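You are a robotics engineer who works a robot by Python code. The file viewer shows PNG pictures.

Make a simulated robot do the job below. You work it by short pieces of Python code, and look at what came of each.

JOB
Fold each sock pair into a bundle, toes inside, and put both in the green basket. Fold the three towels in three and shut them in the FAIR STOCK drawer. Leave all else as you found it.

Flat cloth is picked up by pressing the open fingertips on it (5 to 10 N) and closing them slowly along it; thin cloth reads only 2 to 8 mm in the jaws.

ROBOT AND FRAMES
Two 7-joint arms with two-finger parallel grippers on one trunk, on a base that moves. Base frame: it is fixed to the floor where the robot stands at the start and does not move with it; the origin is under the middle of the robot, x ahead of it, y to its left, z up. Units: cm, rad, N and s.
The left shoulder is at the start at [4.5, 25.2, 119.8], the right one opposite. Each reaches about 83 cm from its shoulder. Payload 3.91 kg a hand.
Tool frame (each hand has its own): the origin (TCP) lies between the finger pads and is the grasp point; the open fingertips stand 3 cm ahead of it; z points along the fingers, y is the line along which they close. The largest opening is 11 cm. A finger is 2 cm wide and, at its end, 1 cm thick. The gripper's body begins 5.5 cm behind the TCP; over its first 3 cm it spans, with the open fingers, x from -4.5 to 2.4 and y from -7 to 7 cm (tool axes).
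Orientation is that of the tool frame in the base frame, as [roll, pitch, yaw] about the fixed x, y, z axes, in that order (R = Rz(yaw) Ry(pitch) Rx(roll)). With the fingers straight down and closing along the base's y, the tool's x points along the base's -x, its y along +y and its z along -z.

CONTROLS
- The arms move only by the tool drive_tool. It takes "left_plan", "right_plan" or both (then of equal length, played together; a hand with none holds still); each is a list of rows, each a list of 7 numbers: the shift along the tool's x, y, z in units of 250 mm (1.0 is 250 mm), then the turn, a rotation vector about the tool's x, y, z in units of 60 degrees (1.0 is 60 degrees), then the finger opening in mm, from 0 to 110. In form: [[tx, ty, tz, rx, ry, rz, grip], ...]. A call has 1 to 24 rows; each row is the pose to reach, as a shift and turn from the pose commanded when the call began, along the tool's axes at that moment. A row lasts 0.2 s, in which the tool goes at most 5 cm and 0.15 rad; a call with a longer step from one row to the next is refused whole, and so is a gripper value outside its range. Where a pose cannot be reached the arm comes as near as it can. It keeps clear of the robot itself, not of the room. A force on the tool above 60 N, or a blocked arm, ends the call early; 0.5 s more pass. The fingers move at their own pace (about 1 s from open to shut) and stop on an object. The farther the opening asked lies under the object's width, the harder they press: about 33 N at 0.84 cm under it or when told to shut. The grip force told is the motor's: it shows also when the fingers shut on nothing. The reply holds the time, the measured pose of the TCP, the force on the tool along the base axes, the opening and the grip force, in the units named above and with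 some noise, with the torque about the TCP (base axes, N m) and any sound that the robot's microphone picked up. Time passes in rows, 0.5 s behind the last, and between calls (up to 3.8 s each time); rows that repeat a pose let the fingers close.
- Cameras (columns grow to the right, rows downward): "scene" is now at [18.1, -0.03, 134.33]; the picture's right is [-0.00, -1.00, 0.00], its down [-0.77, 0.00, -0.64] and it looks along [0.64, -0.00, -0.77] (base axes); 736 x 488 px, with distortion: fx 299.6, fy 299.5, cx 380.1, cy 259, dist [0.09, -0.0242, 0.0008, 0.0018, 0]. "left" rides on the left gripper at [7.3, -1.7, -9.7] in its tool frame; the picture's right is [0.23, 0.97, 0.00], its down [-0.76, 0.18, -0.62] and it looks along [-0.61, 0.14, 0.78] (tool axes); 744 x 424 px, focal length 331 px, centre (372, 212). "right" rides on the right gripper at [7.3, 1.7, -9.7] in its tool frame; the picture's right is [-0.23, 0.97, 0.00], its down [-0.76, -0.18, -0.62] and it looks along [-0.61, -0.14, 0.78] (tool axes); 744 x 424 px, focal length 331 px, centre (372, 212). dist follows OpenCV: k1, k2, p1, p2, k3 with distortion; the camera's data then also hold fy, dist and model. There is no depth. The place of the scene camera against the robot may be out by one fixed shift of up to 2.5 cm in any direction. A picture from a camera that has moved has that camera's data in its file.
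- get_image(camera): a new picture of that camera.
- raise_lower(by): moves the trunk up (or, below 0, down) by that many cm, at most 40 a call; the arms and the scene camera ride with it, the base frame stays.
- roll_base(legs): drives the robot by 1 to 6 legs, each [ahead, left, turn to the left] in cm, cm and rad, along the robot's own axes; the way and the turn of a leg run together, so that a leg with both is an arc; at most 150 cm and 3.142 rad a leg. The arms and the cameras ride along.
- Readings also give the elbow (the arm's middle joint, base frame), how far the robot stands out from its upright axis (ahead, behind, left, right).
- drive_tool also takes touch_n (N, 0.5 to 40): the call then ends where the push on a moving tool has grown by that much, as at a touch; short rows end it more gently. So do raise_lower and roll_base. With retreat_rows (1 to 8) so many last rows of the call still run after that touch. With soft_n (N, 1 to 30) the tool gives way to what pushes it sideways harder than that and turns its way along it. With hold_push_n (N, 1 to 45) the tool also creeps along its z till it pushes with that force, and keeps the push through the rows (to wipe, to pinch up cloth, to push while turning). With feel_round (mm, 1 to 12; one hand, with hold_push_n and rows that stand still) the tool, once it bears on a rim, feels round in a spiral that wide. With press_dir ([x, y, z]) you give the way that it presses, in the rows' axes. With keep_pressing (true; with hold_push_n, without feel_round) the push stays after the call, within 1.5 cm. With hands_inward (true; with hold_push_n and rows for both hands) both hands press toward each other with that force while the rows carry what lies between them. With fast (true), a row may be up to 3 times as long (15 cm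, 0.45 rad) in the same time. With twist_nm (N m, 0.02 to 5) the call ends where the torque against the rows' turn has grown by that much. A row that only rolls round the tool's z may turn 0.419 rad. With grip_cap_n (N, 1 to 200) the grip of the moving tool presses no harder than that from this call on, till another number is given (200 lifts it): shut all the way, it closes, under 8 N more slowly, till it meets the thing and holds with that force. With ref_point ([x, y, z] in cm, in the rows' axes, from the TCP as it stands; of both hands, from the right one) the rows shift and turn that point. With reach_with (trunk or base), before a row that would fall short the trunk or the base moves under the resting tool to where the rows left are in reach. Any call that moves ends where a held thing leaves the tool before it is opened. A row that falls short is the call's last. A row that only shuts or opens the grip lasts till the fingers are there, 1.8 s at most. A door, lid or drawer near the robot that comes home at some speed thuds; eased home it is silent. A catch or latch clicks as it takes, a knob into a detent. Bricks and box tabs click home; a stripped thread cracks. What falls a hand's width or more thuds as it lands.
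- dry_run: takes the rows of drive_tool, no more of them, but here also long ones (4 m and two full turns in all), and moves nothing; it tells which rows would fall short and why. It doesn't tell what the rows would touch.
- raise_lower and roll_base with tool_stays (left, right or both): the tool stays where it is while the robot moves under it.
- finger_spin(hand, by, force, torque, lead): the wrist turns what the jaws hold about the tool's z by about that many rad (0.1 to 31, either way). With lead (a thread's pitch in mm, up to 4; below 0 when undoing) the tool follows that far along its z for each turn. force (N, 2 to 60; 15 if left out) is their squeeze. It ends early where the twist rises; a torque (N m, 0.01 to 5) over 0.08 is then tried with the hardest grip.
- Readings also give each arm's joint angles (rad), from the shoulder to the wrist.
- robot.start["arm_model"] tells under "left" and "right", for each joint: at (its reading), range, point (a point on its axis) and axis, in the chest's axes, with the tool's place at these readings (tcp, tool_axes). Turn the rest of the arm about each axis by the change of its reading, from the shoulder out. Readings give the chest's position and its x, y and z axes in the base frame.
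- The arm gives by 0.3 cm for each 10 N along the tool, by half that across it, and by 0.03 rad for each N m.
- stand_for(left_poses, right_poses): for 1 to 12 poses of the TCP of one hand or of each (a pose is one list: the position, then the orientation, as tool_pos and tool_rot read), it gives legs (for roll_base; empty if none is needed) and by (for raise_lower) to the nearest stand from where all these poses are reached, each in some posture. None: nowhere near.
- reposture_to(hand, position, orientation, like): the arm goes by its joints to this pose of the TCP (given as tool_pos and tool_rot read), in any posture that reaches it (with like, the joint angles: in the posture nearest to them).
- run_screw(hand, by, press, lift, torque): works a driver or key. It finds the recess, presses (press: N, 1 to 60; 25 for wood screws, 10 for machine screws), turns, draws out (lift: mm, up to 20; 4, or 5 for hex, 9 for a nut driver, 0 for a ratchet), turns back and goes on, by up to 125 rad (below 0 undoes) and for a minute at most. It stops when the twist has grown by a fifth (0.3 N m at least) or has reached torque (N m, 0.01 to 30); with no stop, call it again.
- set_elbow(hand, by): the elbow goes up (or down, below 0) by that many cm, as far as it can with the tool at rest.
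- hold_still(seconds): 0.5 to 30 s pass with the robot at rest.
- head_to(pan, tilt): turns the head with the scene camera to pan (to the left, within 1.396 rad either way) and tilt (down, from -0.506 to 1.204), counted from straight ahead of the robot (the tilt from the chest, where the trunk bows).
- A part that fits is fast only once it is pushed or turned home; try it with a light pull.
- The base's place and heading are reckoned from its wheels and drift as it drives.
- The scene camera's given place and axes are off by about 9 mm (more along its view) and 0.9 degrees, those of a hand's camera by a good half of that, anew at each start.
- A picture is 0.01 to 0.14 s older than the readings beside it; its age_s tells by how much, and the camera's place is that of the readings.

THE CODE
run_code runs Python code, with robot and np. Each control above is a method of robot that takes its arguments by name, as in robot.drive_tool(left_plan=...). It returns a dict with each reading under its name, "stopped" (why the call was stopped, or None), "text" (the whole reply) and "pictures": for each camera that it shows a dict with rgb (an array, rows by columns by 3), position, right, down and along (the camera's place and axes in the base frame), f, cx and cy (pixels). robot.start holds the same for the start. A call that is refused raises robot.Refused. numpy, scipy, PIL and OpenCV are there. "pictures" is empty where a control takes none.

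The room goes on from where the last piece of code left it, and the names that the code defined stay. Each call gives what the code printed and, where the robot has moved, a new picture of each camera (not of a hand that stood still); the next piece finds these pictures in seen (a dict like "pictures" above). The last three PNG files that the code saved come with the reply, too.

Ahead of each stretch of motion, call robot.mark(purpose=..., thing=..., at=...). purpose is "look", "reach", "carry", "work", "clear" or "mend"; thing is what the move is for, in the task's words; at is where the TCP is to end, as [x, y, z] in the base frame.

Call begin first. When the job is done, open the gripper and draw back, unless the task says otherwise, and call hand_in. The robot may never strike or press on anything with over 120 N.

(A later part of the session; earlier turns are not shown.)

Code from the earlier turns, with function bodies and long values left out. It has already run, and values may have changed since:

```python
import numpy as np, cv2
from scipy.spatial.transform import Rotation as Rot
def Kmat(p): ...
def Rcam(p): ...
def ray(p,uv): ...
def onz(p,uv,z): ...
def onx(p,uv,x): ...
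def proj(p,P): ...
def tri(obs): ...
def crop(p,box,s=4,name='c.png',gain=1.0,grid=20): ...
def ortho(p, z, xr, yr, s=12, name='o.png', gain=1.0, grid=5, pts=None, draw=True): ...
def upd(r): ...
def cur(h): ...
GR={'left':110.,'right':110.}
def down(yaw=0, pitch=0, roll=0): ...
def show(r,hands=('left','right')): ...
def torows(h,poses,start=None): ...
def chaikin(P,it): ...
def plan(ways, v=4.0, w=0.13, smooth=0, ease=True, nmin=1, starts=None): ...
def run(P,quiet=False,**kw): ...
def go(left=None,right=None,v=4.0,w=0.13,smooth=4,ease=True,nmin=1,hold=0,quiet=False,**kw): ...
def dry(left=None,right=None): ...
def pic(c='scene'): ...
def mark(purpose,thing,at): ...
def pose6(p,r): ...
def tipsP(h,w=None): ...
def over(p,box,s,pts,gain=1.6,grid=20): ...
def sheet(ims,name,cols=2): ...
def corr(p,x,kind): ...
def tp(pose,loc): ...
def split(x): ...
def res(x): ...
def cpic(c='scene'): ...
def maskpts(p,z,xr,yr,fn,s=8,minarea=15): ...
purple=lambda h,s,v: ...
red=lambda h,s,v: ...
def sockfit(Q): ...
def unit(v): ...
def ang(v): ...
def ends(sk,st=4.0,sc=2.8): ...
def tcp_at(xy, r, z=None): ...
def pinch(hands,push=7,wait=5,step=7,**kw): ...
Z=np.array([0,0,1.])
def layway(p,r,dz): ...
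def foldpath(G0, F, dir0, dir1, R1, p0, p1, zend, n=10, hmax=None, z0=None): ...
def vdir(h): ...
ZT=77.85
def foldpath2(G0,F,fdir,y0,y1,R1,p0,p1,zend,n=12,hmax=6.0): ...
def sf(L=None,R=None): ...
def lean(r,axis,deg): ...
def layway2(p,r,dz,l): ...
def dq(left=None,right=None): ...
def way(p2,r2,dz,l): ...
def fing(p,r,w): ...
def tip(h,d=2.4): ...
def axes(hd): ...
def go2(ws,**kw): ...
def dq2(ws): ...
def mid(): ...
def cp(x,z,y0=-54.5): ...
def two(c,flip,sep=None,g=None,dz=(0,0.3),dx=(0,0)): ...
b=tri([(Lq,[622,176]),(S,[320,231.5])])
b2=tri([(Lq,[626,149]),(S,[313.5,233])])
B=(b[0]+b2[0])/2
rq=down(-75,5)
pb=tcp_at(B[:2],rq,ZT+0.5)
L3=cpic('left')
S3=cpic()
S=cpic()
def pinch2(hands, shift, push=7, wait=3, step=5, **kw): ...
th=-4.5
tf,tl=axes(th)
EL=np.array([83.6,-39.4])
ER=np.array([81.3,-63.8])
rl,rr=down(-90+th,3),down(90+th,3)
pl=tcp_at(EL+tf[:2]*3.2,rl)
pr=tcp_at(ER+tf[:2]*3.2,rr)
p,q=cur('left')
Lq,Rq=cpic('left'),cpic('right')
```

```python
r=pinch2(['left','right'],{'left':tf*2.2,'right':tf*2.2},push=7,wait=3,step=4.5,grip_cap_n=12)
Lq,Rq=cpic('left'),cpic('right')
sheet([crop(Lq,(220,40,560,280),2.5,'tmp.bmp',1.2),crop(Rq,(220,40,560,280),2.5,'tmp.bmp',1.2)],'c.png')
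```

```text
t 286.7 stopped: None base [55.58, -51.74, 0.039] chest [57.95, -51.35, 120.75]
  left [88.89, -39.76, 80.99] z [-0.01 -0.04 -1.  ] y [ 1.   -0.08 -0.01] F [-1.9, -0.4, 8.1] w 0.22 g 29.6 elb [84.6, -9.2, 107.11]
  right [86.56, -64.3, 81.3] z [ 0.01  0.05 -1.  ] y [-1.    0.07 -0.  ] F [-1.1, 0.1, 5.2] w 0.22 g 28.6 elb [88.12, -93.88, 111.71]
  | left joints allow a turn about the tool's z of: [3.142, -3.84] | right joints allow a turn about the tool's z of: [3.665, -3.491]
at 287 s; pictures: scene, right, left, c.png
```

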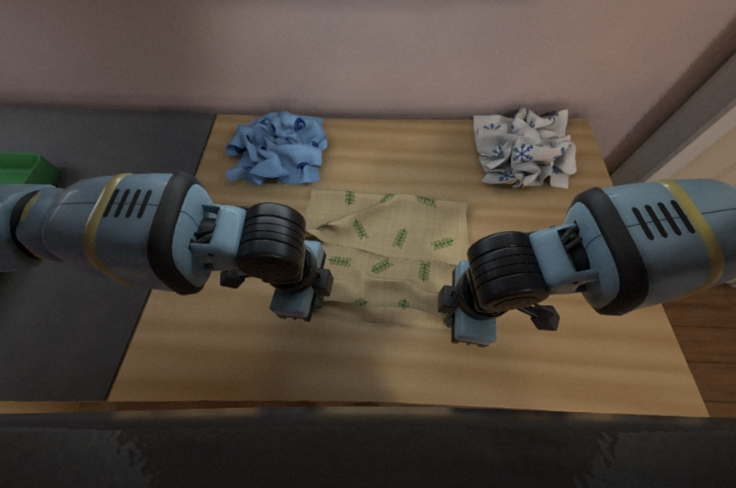

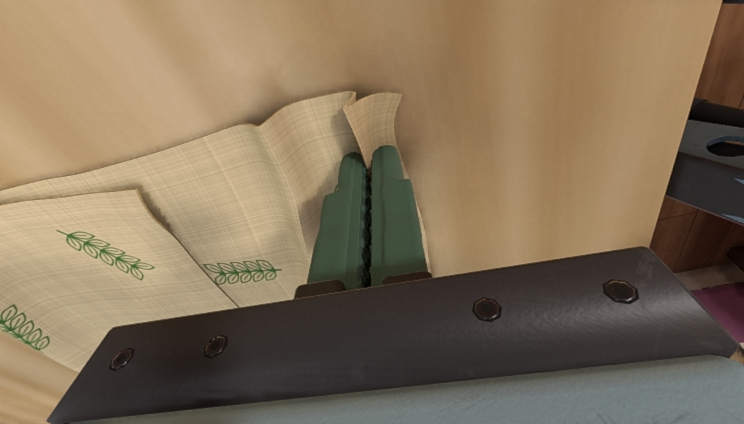

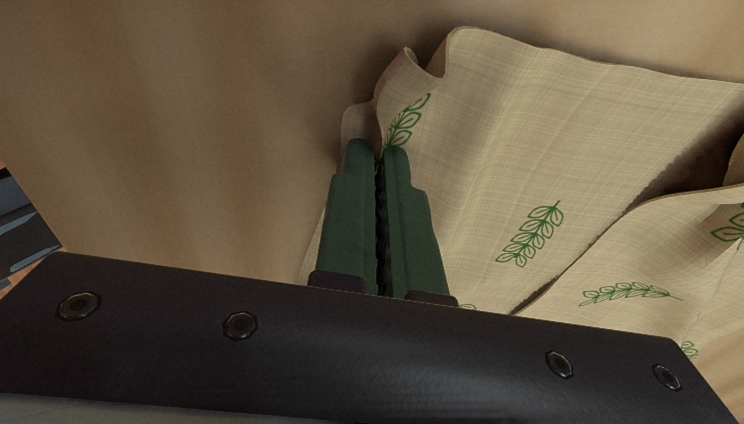

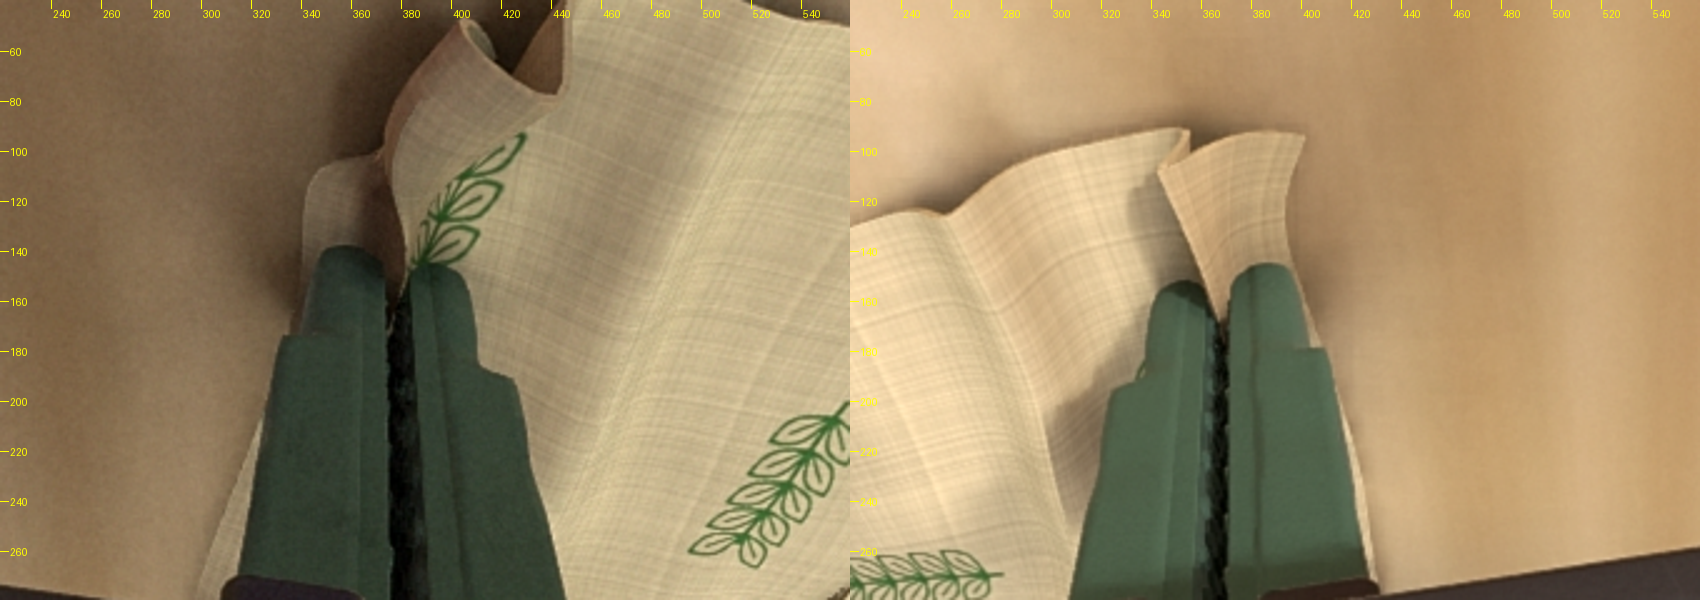

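```python
Q0={'left':cur('left')[1],'right':cur('right')[1]}
fw,lf=axes(th); c0=mid(); SEP=float(np.linalg.norm((tip('left')-tip('right'))[:2])); print(c0,SEP)
def cq(d,z,side=0): return np.r_[(c0+fw*d+lf*side)[:2],z]
W=[two(cq(1.5,82),0),two(cq(6,86.5),6),two(cq(11,87.5),14),two(cq(16,84.5),22),two(cq(18.5,81.5),26)]
t=dq2(W+[two(cq(20,79.6),28),two(cq(23,81.5),22)]); print(t)
mark('work','beige towel',W[-1][0][0])
r=go2(W,v=1.8,smooth=2)
S=cpic(); ortho(S,ZT+.6,(80,125),(-80,-25),20,'c.png',1.4)
```

```text
[ 87.72 -52.02  78.75] 24.41730403838262
left: row 6, 7 (row 6: the arm is stretched; short by 1.1 cm and 0.017 rad; the last pose is in reach with the trunk moved by -15.0 cm
t 290.4 stopped: None base [55.58, -51.74, 0.039] chest [58.02, -51.34, 120.77]
  left [108.31, -41.17, 83.48] z [-0.44 -0.01 -0.9 ] y [ 0.9  -0.07 -0.44] F [0.0, -0.1, 0.0] w 0.25 g 13.4 elb [90.49, -26.89, 109.4]
  right [106.32, -65.99, 83.71] z [-0.43  0.09 -0.9 ] y [-0.9   0.07  0.44] F [-0.2, -0.1, 0.0] w 0.25 g 13.2 elb [92.09, -85.52, 112.1]
  | left joints allow a turn about the tool's z of: [1.92, -4.014] | right joints allow a turn about the tool's z of: [4.014, -2.094]
at 290 s; pictures: scene, right, left, c.png
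```

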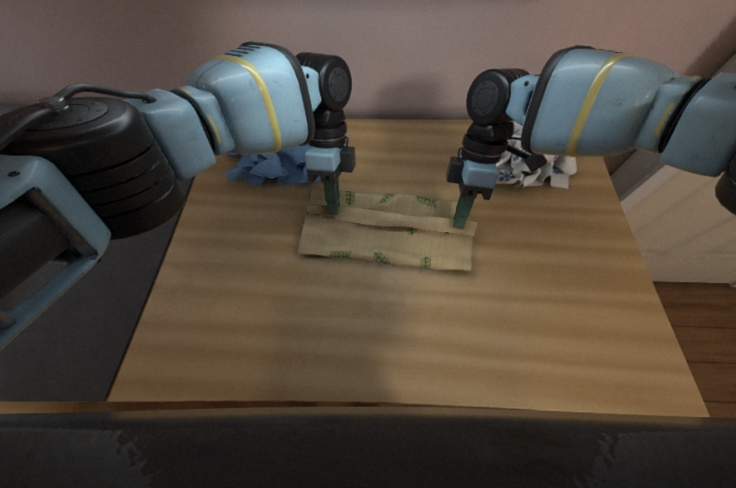

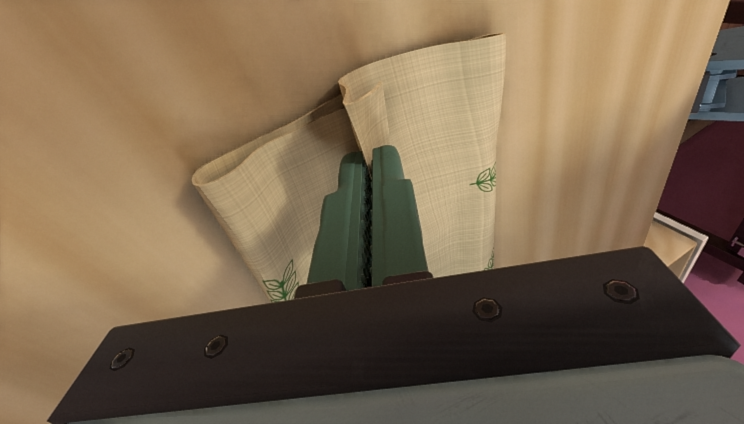

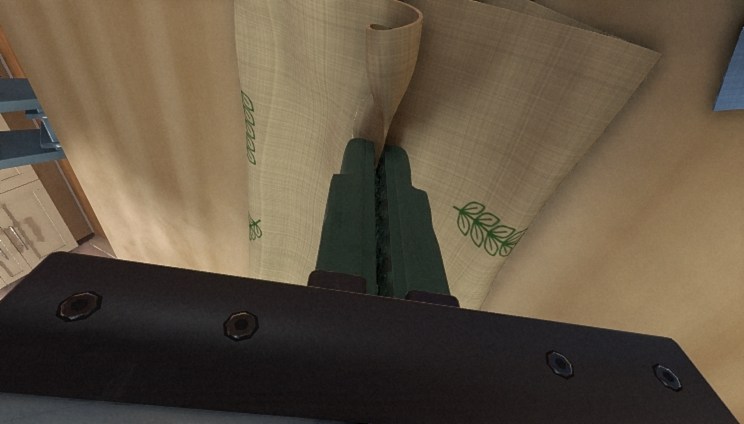

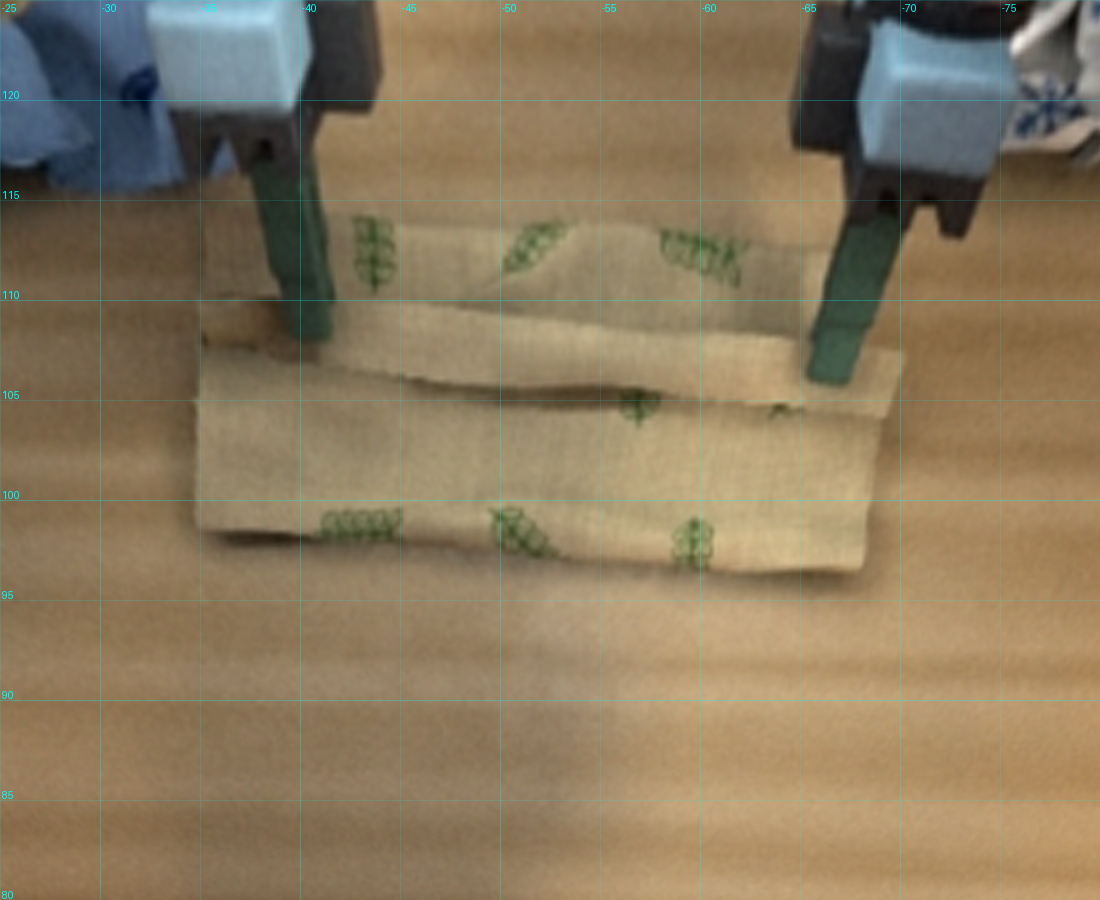

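```python
W=[two(cq(20.2,80.3),19)]
W2=[two(cq(21.6,80.3),14,g=24),two(cq(25,80.2),4,g=26),two(cq(26,84),0,g=30)]
t=dq2(W+W2); print(t)
if t=='OK':
    r=go2(W,v=1.2,quiet=True)
    mark('clear','beige towel',W2[-1][0][0])
    r=go(left=[(None,None,20)],right=[(None,None,20)],grip_cap_n=200,quiet=True)
    r=go2(W2,v=1.3,smooth=1)
S=cpic(); ortho(S,ZT+.6,(80,125),(-80,-25),20,'c.png',1.4)
```

```text
OK
t 294.4 stopped: None base [55.58, -51.75, 0.039] chest [58.02, -51.35, 120.79]
  left [114.66, -41.69, 86.4] z [-0.01 -0.04 -1.  ] y [ 1.   -0.08 -0.01] F [-0.1, 0.1, 0.0] w 3.11 g 0.2 elb [91.08, -22.32, 111.99]
  right [112.68, -66.32, 86.72] z [ 0.    0.05 -1.  ] y [-1.    0.08 -0.  ] F [0.3, -0.2, 0.2] w 3.05 g 0.0 elb [92.02, -87.92, 115.7]
  | left joints allow a turn about the tool's z of: [2.094, -3.84] | right joints allow a turn about the tool's z of: [3.491, -2.269]
at 294 s; pictures: scene, right, left, c.png
```

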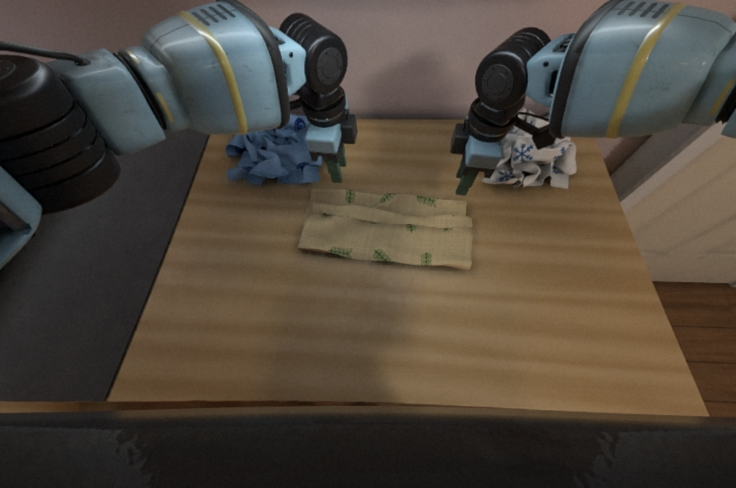

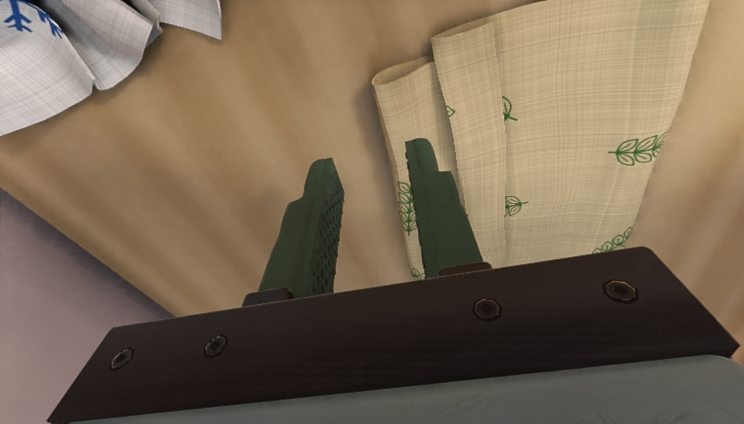

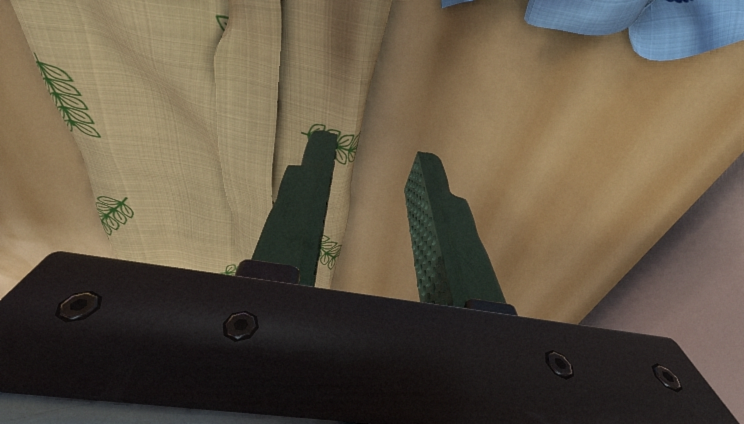

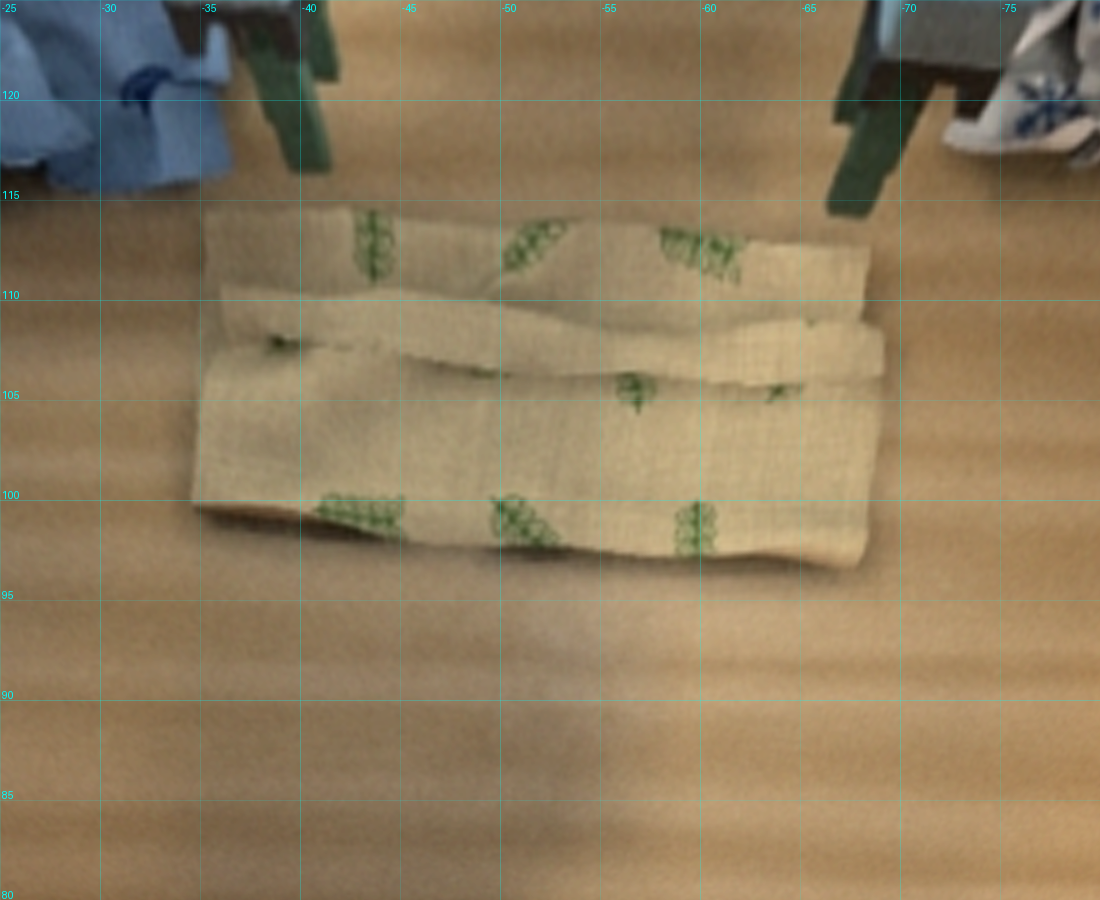

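```python
def stroke_pose(h,xy,z,flip=-15):
    q=Rot.from_rotvec(lf*np.radians(flip))*down(th+(-90 if h=='left' else 90),0)
    M=q.as_matrix(); ysg=-np.sign(M[2,1]) if abs(M[2,1])>1e-3 else 0
    return np.r_[xy,z]-3*M[:,2]-ysg*0.9*M[:,1],q
pl,rl=stroke_pose('left',[108.3,-40.2],ZT+1.3); pr,rr=stroke_pose('right',[106.5,-64.5],ZT+1.6)
mark('mend','beige towel',pl+fw*6)
r=go(left=[(pl+Z*3,rl,0),(pl,rl,0)],right=[(pr+Z*3,rr,0),(pr,rr,0)],v=2,smooth=1.5,quiet=True)
P={}
for h in('left','right'):
    p,q=cur(h); P[h]=[(p,q,0.)]*4+[(p+fw*d,q,0.) for d in (0.5,1.2,2,2.8)]
r=run(P,hold_push_n=2,press_dir=vdir('left')) if np.allclose(vdir('left'),vdir('right'),atol=.05) else run(P,hold_push_n=2)
S=cpic(); ortho(S,ZT+.6,(80,125),(-80,-25),20,'c.png',1.4)
```

```text
t 298.2 stopped: None base [55.58, -51.74, 0.039] chest [58.05, -51.36, 120.68]
  left [111.41, -40.48, 81.68] z [ 0.26 -0.02 -0.97] y [ 0.96 -0.08  0.26] F [0.2, -0.1, -0.2] w 0.0 g 23.4 elb [89.29, -16.41, 109.99]
  right [109.51, -64.77, 82.03] z [ 0.26 -0.02 -0.96] y [-0.96  0.07 -0.26] F [0.7, 0.3, 0.5] w 0.0 g 25.8 elb [91.6, -88.6, 114.41]
  | left joints allow a turn about the tool's z of: [2.618, -4.363] | right joints allow a turn about the tool's z of: [4.363, -2.967]
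at 298 s; pictures: scene, right, left, c.png
```

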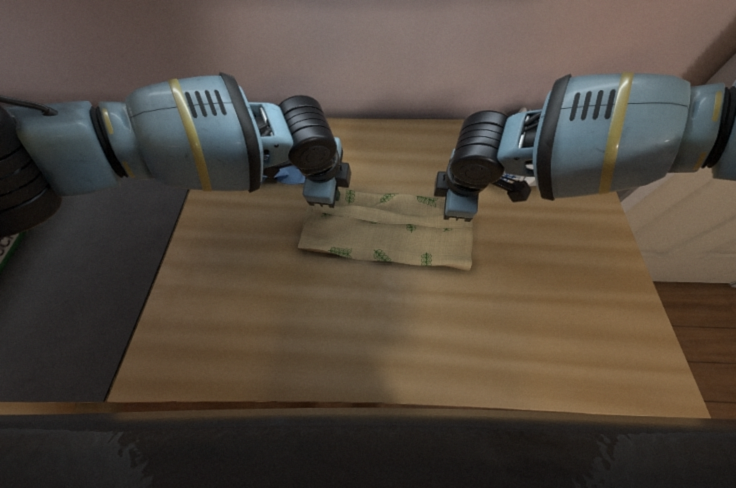

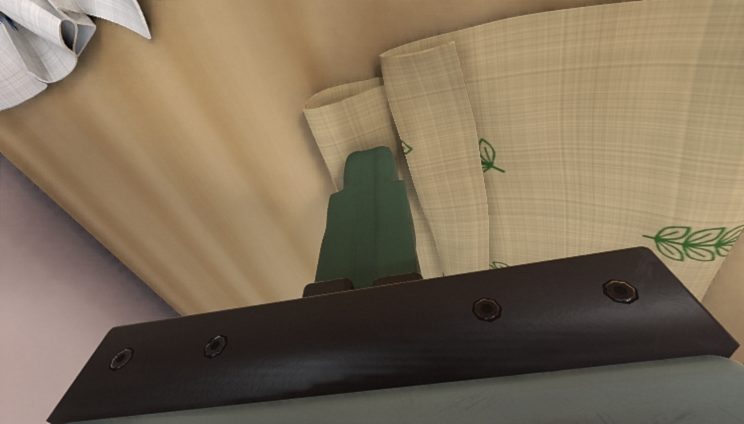

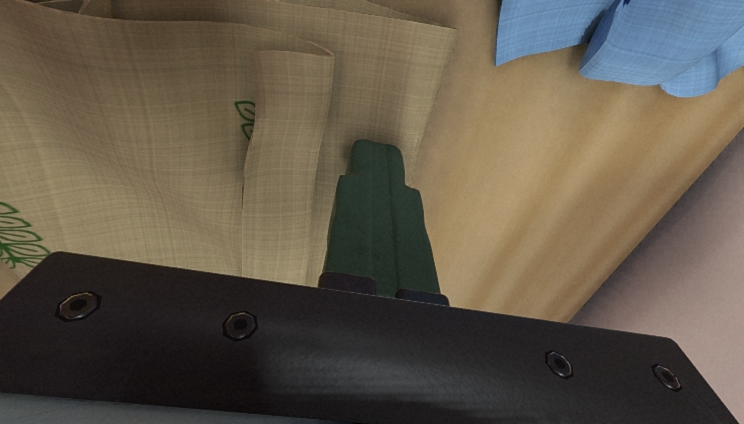

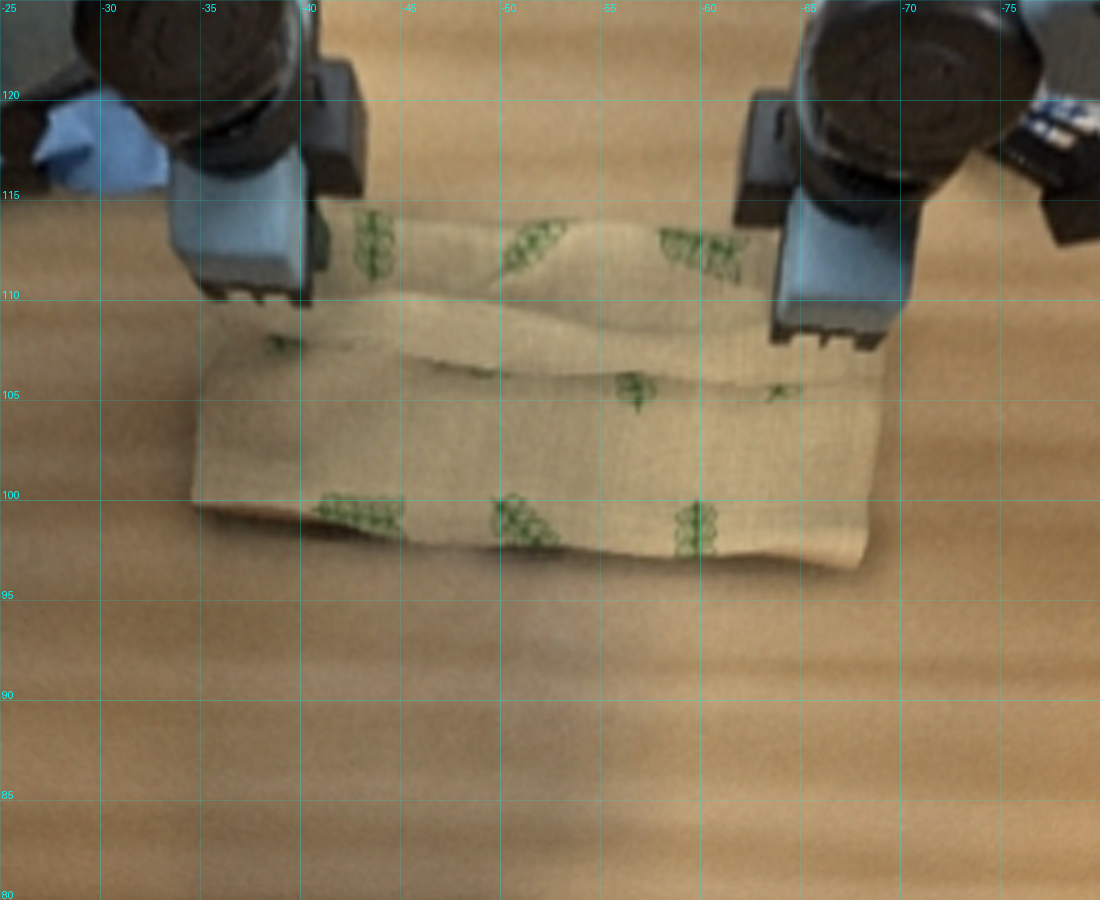

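```python
pl,rl=stroke_pose('left',[108.2,-40.2],ZT+0.6); pr,rr=stroke_pose('right',[106.4,-64.5],ZT+0.95)
mark('mend','beige towel',pl+fw*6)
a,_=cur('left'); b,_=cur('right')
r=go(left=[(a+Z*1.6,rl,0),(pl+Z*1.8,rl,0),(pl,rl,0)],right=[(b+Z*1.6,rr,0),(pr+Z*1.8,rr,0),(pr,rr,0)],v=1.6,smooth=1,quiet=True)
P={}
for h in('left','right'):
    p,q=cur(h); P[h]=[(p,q,0.)]*5+[(p+fw*d,q,0.) for d in (0.4,1.0,1.6,2.2,2.8)]
r=run(P,hold_push_n=4)
S=cpic(); ortho(S,ZT+.6,(80,125),(-80,-25),20,'c.png',1.4)
```

```text
t 302.1 stopped: None base [55.58, -51.75, 0.039] chest [58.04, -51.37, 120.67]
  left [111.05, -40.39, 81.31] z [ 0.26 -0.03 -0.97] y [ 0.96 -0.07  0.26] F [-0.2, 0.1, 0.5] w 0.0 g 23.0 elb [89.11, -16.2, 109.49]
  right [109.29, -64.68, 81.79] z [ 0.26 -0.02 -0.96] y [-0.96  0.07 -0.26] F [0.5, -0.2, 0.9] w 0.0 g 25.7 elb [91.4, -88.71, 113.89]
  | left joints allow a turn about the tool's z of: [2.618, -4.363] | right joints allow a turn about the tool's z of: [4.363, -2.967]
at 302 s; pictures: scene, left, c.png
```

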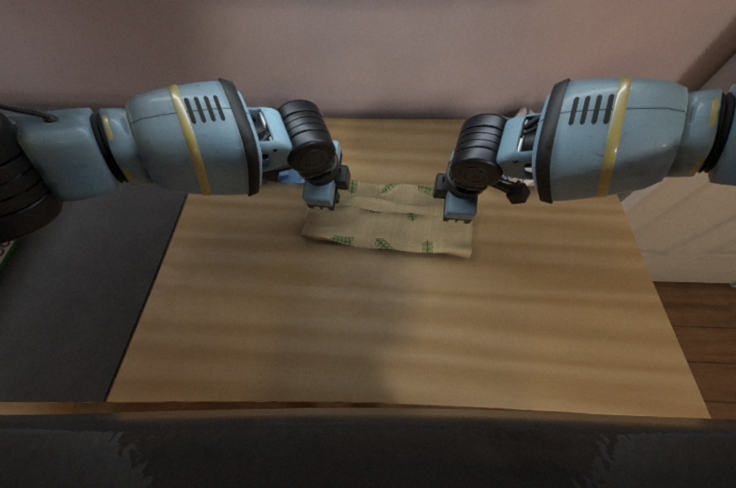

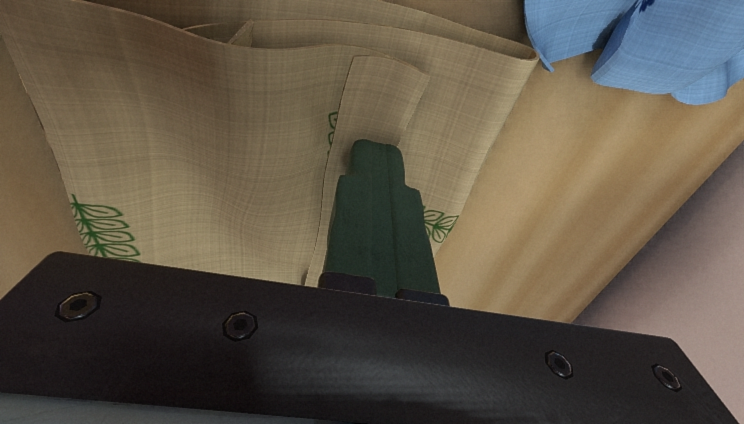

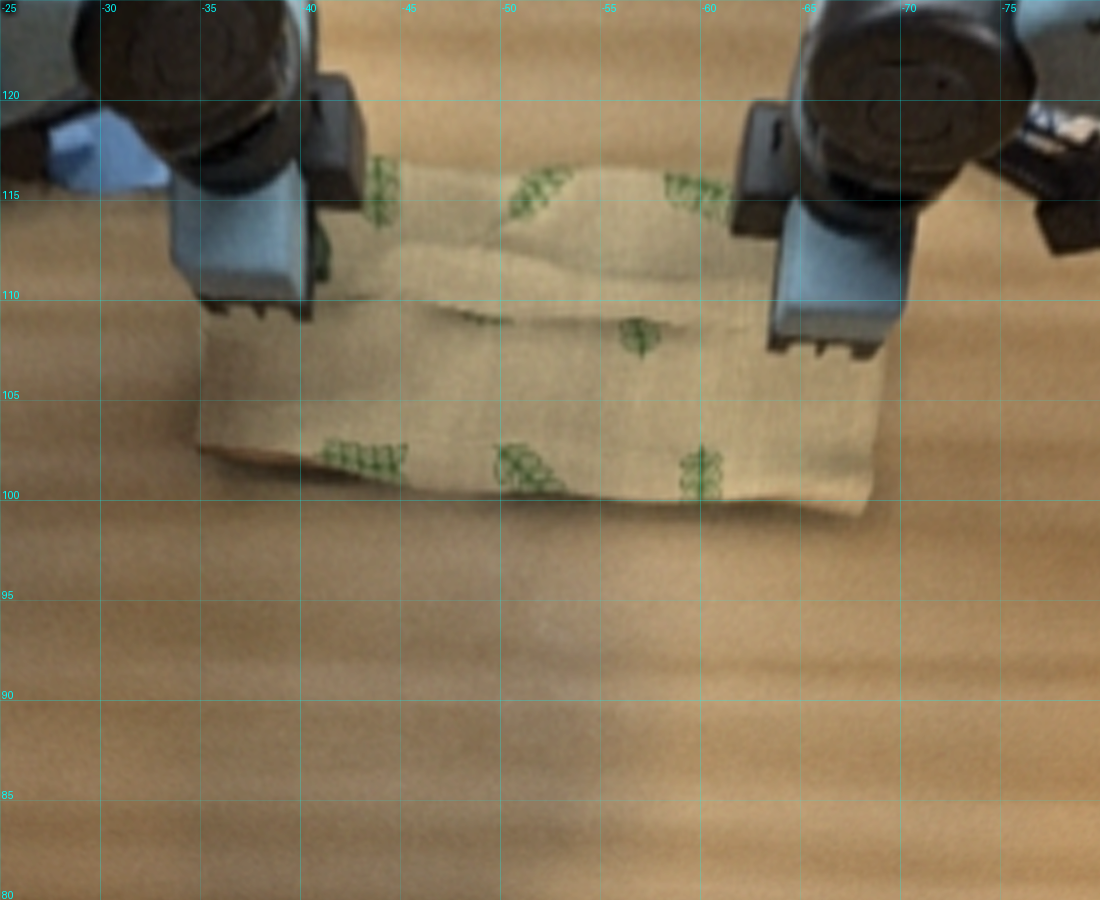

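```python
mark('mend','beige towel',cur('left')[0]-fw*14)
P={}
for h in('left','right'):
    p,q=cur(h); P[h]=[(p,q,0.)]*2+[(p-fw*d,q,0.) for d in (1,2.8,4.8,6.8,8.8,10.8,12.8,14)]
r=run(P,hold_push_n=4)
zl=cur('left')[0][2]-3.13; zr=cur('right')[0][2]-3.13; print(zl,zr)
a,_=cur('left'); b,_=cur('right')
ql,qr=down(th,-5),down(th,-5)
r=go(left=[(a+Z*3,None,0),([93,-38,86],ql,50)],right=[(b+Z*3,None,0),([91.5,-65,86],qr,50)],v=2.5,smooth=2)
S=cpic(); ortho(S,ZT+.6,(75,120),(-80,-25),20,'c.png',1.4)
```

```text
t 304.6 stopped: None base [55.58, -51.74, 0.039] chest [57.95, -51.35, 120.69]
  left [97.82, -39.51, 81.16] z [ 0.28 -0.03 -0.96] y [ 0.96 -0.07  0.28] F [5.5, -0.3, 19.9] w 0.0 g 22.8 elb [85.69, -10.08, 107.98]
  right [95.91, -63.56, 81.55] z [ 0.27 -0.02 -0.96] y [-0.96  0.07 -0.27] F [4.9, 1.0, 19.3] w 0.0 g 25.0 elb [89.71, -91.51, 112.0]
  | left joints allow a turn about the tool's z of: [3.316, -4.363] | right joints allow a turn about the tool's z of: [4.189, -3.665]
78.03 78.42
t 308.2 stopped: None base [55.58, -51.75, 0.039] chest [58.03, -51.33, 120.75]
  left [92.65, -37.84, 85.16] z [-0.11  0.01 -0.99] y [0.07 1.   0.  ] F [0.2, 0.2, -0.3] w 4.84 g 0.0 elb [83.39, -9.3, 104.81]
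  right [91.3, -65.06, 85.27] z [-0.1   0.01 -0.99] y [ 0.09  1.   -0.  ] F [0.3, -0.1, -0.1] w 4.82 g 0.0 elb [86.6, -94.9, 109.29]
  | left joints allow a turn about the tool's z of: [4.189, -1.92] | right joints allow a turn about the tool's z of: [1.571, -4.538]
at 308 s; pictures: scene, right, left, c.png
```

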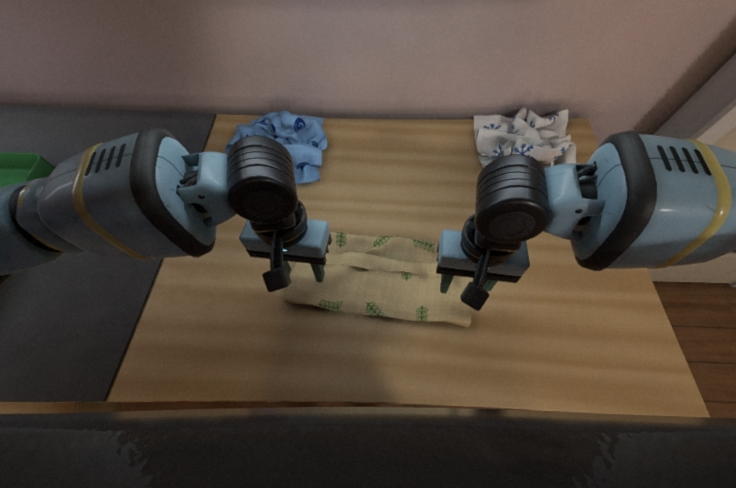

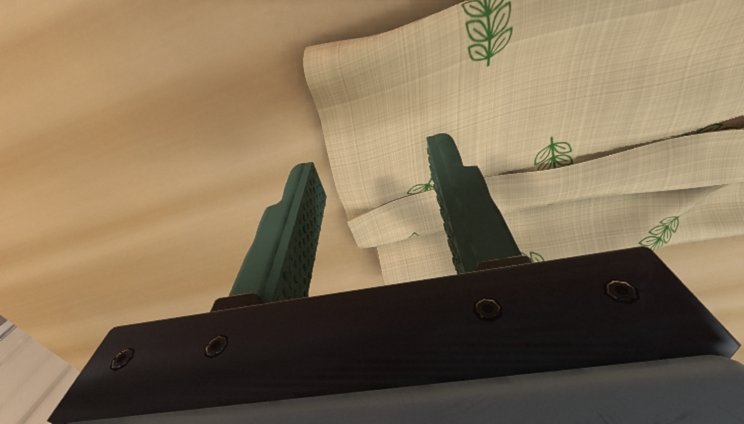

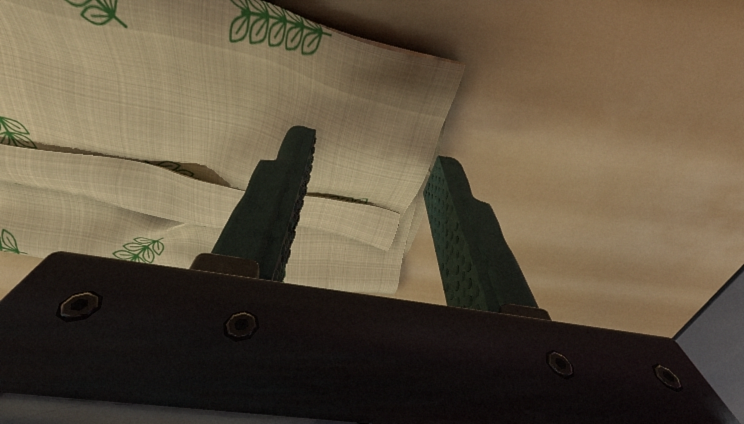

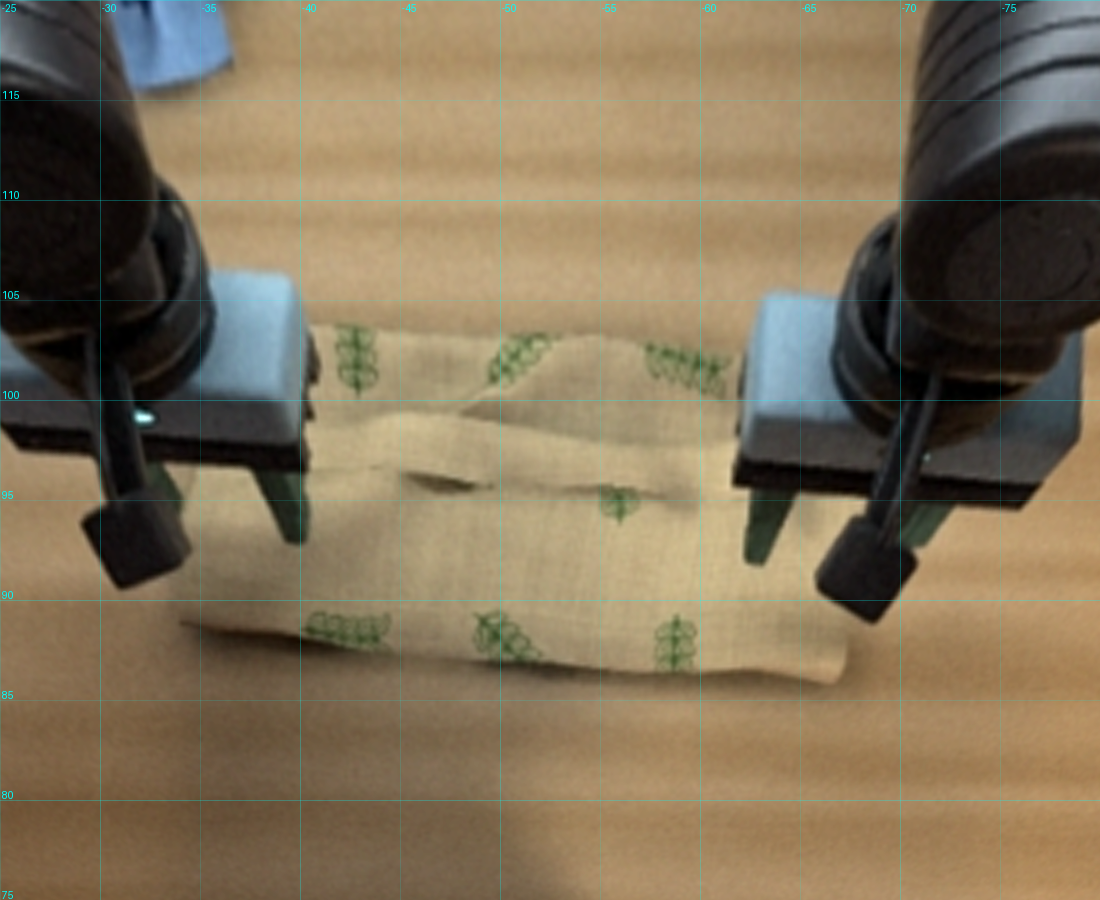

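```python
ql=qr=down(-3.5,-5)
pl=np.array([94.4,-41.8,78.17+3.075]); pr=np.array([93.2,-60.4,78.57+3.075])
mark('mend','beige towel',pl+fw*7.5)
r=go(left=[(pl+Z*1.5,ql,80),(pl,ql,80)],right=[(pr+Z*1.5,qr,80),(pr,qr,80)],v=1.2,smooth=1)
r=go(left=[(pl+fw*3.5,ql)],right=[(pr+fw*3.5,qr)],v=0.8)
S=cpic(); ortho(S,ZT+.6,(75,120),(-80,-25),20,'c.png',1.4)
```

```text
t 310.2 stopped: None base [55.58, -51.74, 0.039] chest [58.01, -51.36, 120.77]
  left [94.39, -41.86, 81.26] z [-0.09  0.01 -1.  ] y [0.06 1.   0.  ] F [0.2, 0.2, 0.6] w 7.81 g 0.6 elb [84.5, -13.49, 102.69]
  right [93.13, -60.41, 81.64] z [-0.09  0.01 -1.  ] y [0.05 1.   0.01] F [0.2, -0.2, 0.7] w 7.84 g 0.1 elb [88.5, -90.1, 107.09]
  | left joints allow a turn about the tool's z of: [4.363, -2.094] | right joints allow a turn about the tool's z of: [1.571, -4.538]
t 312.0 stopped: None base [55.58, -51.74, 0.039] chest [58.02, -51.36, 120.78]
  left [97.92, -42.08, 81.27] z [-0.09  0.01 -1.  ] y [0.06 1.   0.  ] F [0.0, 0.1, 0.0] w 7.81 g 0.0 elb [85.7, -14.9, 103.6]
  right [96.75, -60.69, 81.63] z [-0.09 -0.   -1.  ] y [ 0.06  1.   -0.01] F [0.1, 0.5, -0.1] w 7.84 g 0.0 elb [89.19, -89.28, 107.79]
  | left joints allow a turn about the tool's z of: [4.189, -2.269] | right joints allow a turn about the tool's z of: [2.094, -4.363]
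at 312 s; pictures: scene, right, left, c.png
```

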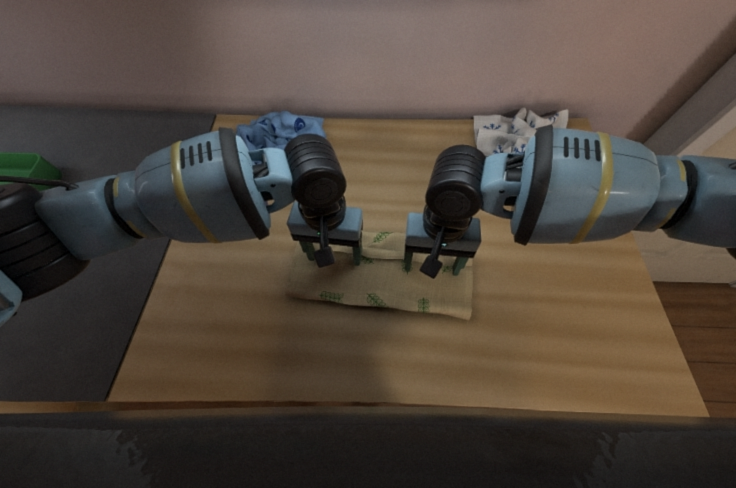

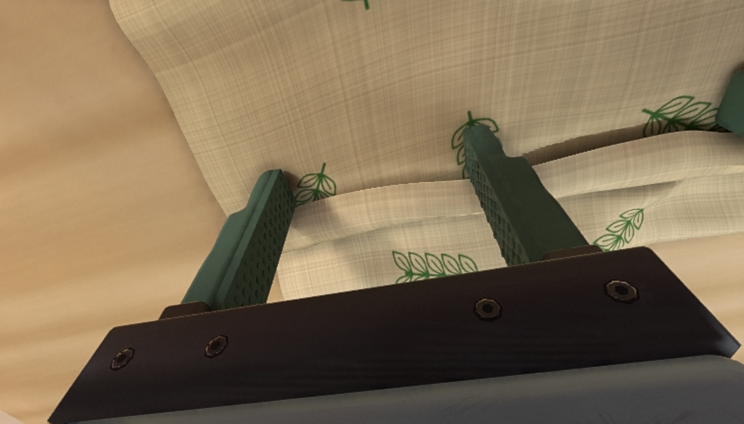

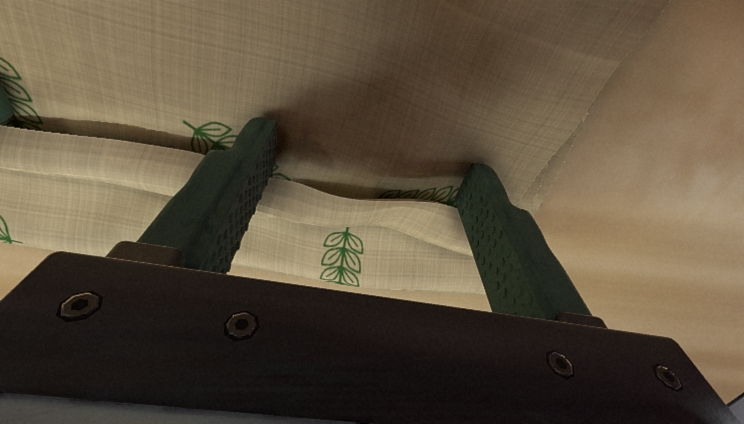

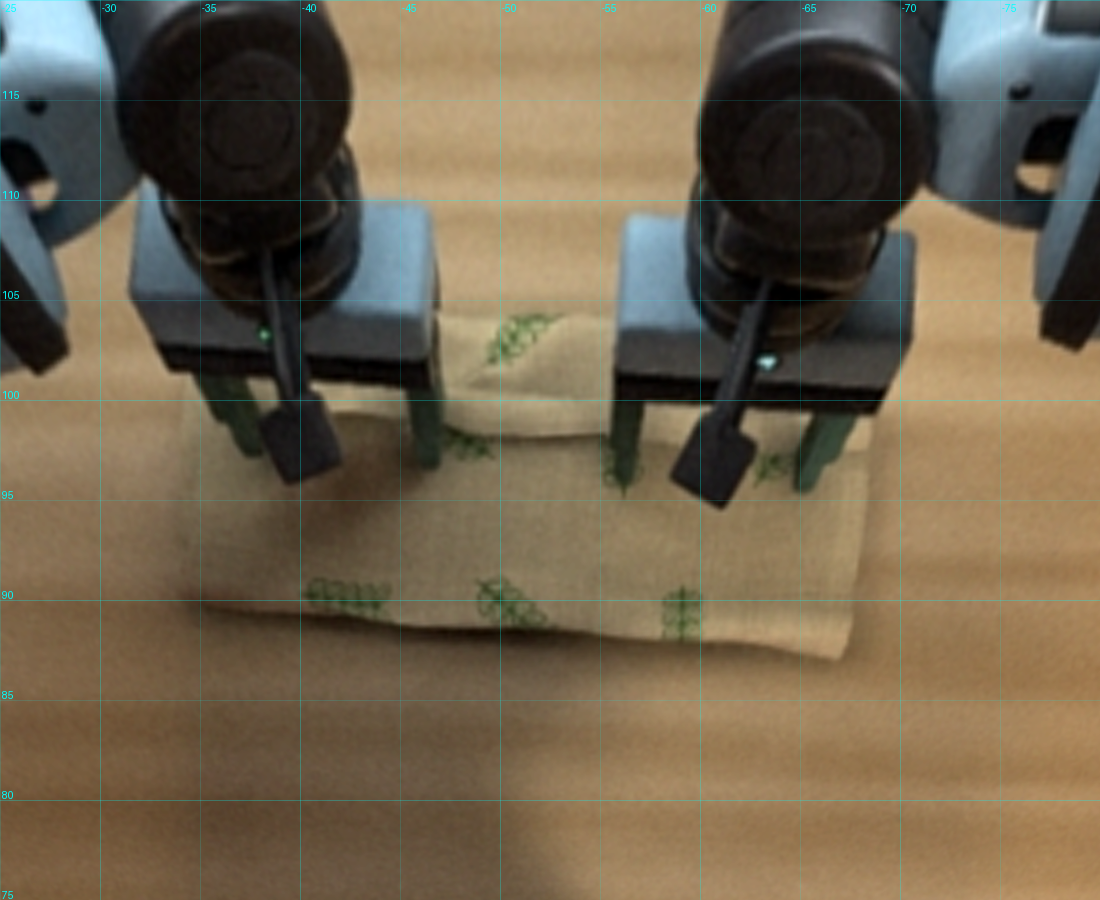

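```python
r=go(left=[(pl+fw*4.3+Z*0.15,ql),(pl+fw*7.5+Z*0.2,ql)],right=[(pr+fw*4.3+Z*0.15,qr),(pr+fw*7.5+Z*0.2,qr)],v=0.8,smooth=0)
S=cpic(); ortho(S,ZT+.6,(75,120),(-80,-25),20,'c.png',1.4)
```

```text
t 313.6 stopped: None base [55.58, -51.75, 0.039] chest [58.02, -51.36, 120.78]
  left [101.86, -42.4, 81.48] z [-0.08  0.01 -1.  ] y [0.06 1.   0.  ] F [-0.1, 0.0, 0.0] w 7.81 g 0.0 elb [86.82, -16.79, 104.2]
  right [100.71, -60.99, 81.89] z [-0.08  0.01 -1.  ] y [0.06 1.   0.  ] F [-0.3, 0.4, 0.3] w 7.84 g 0.1 elb [89.8, -88.39, 108.11]
  | left joints allow a turn about the tool's z of: [4.014, -2.443] | right joints allow a turn about the tool's z of: [1.745, -4.189]
at 314 s; pictures: scene, right, left, c.png
```

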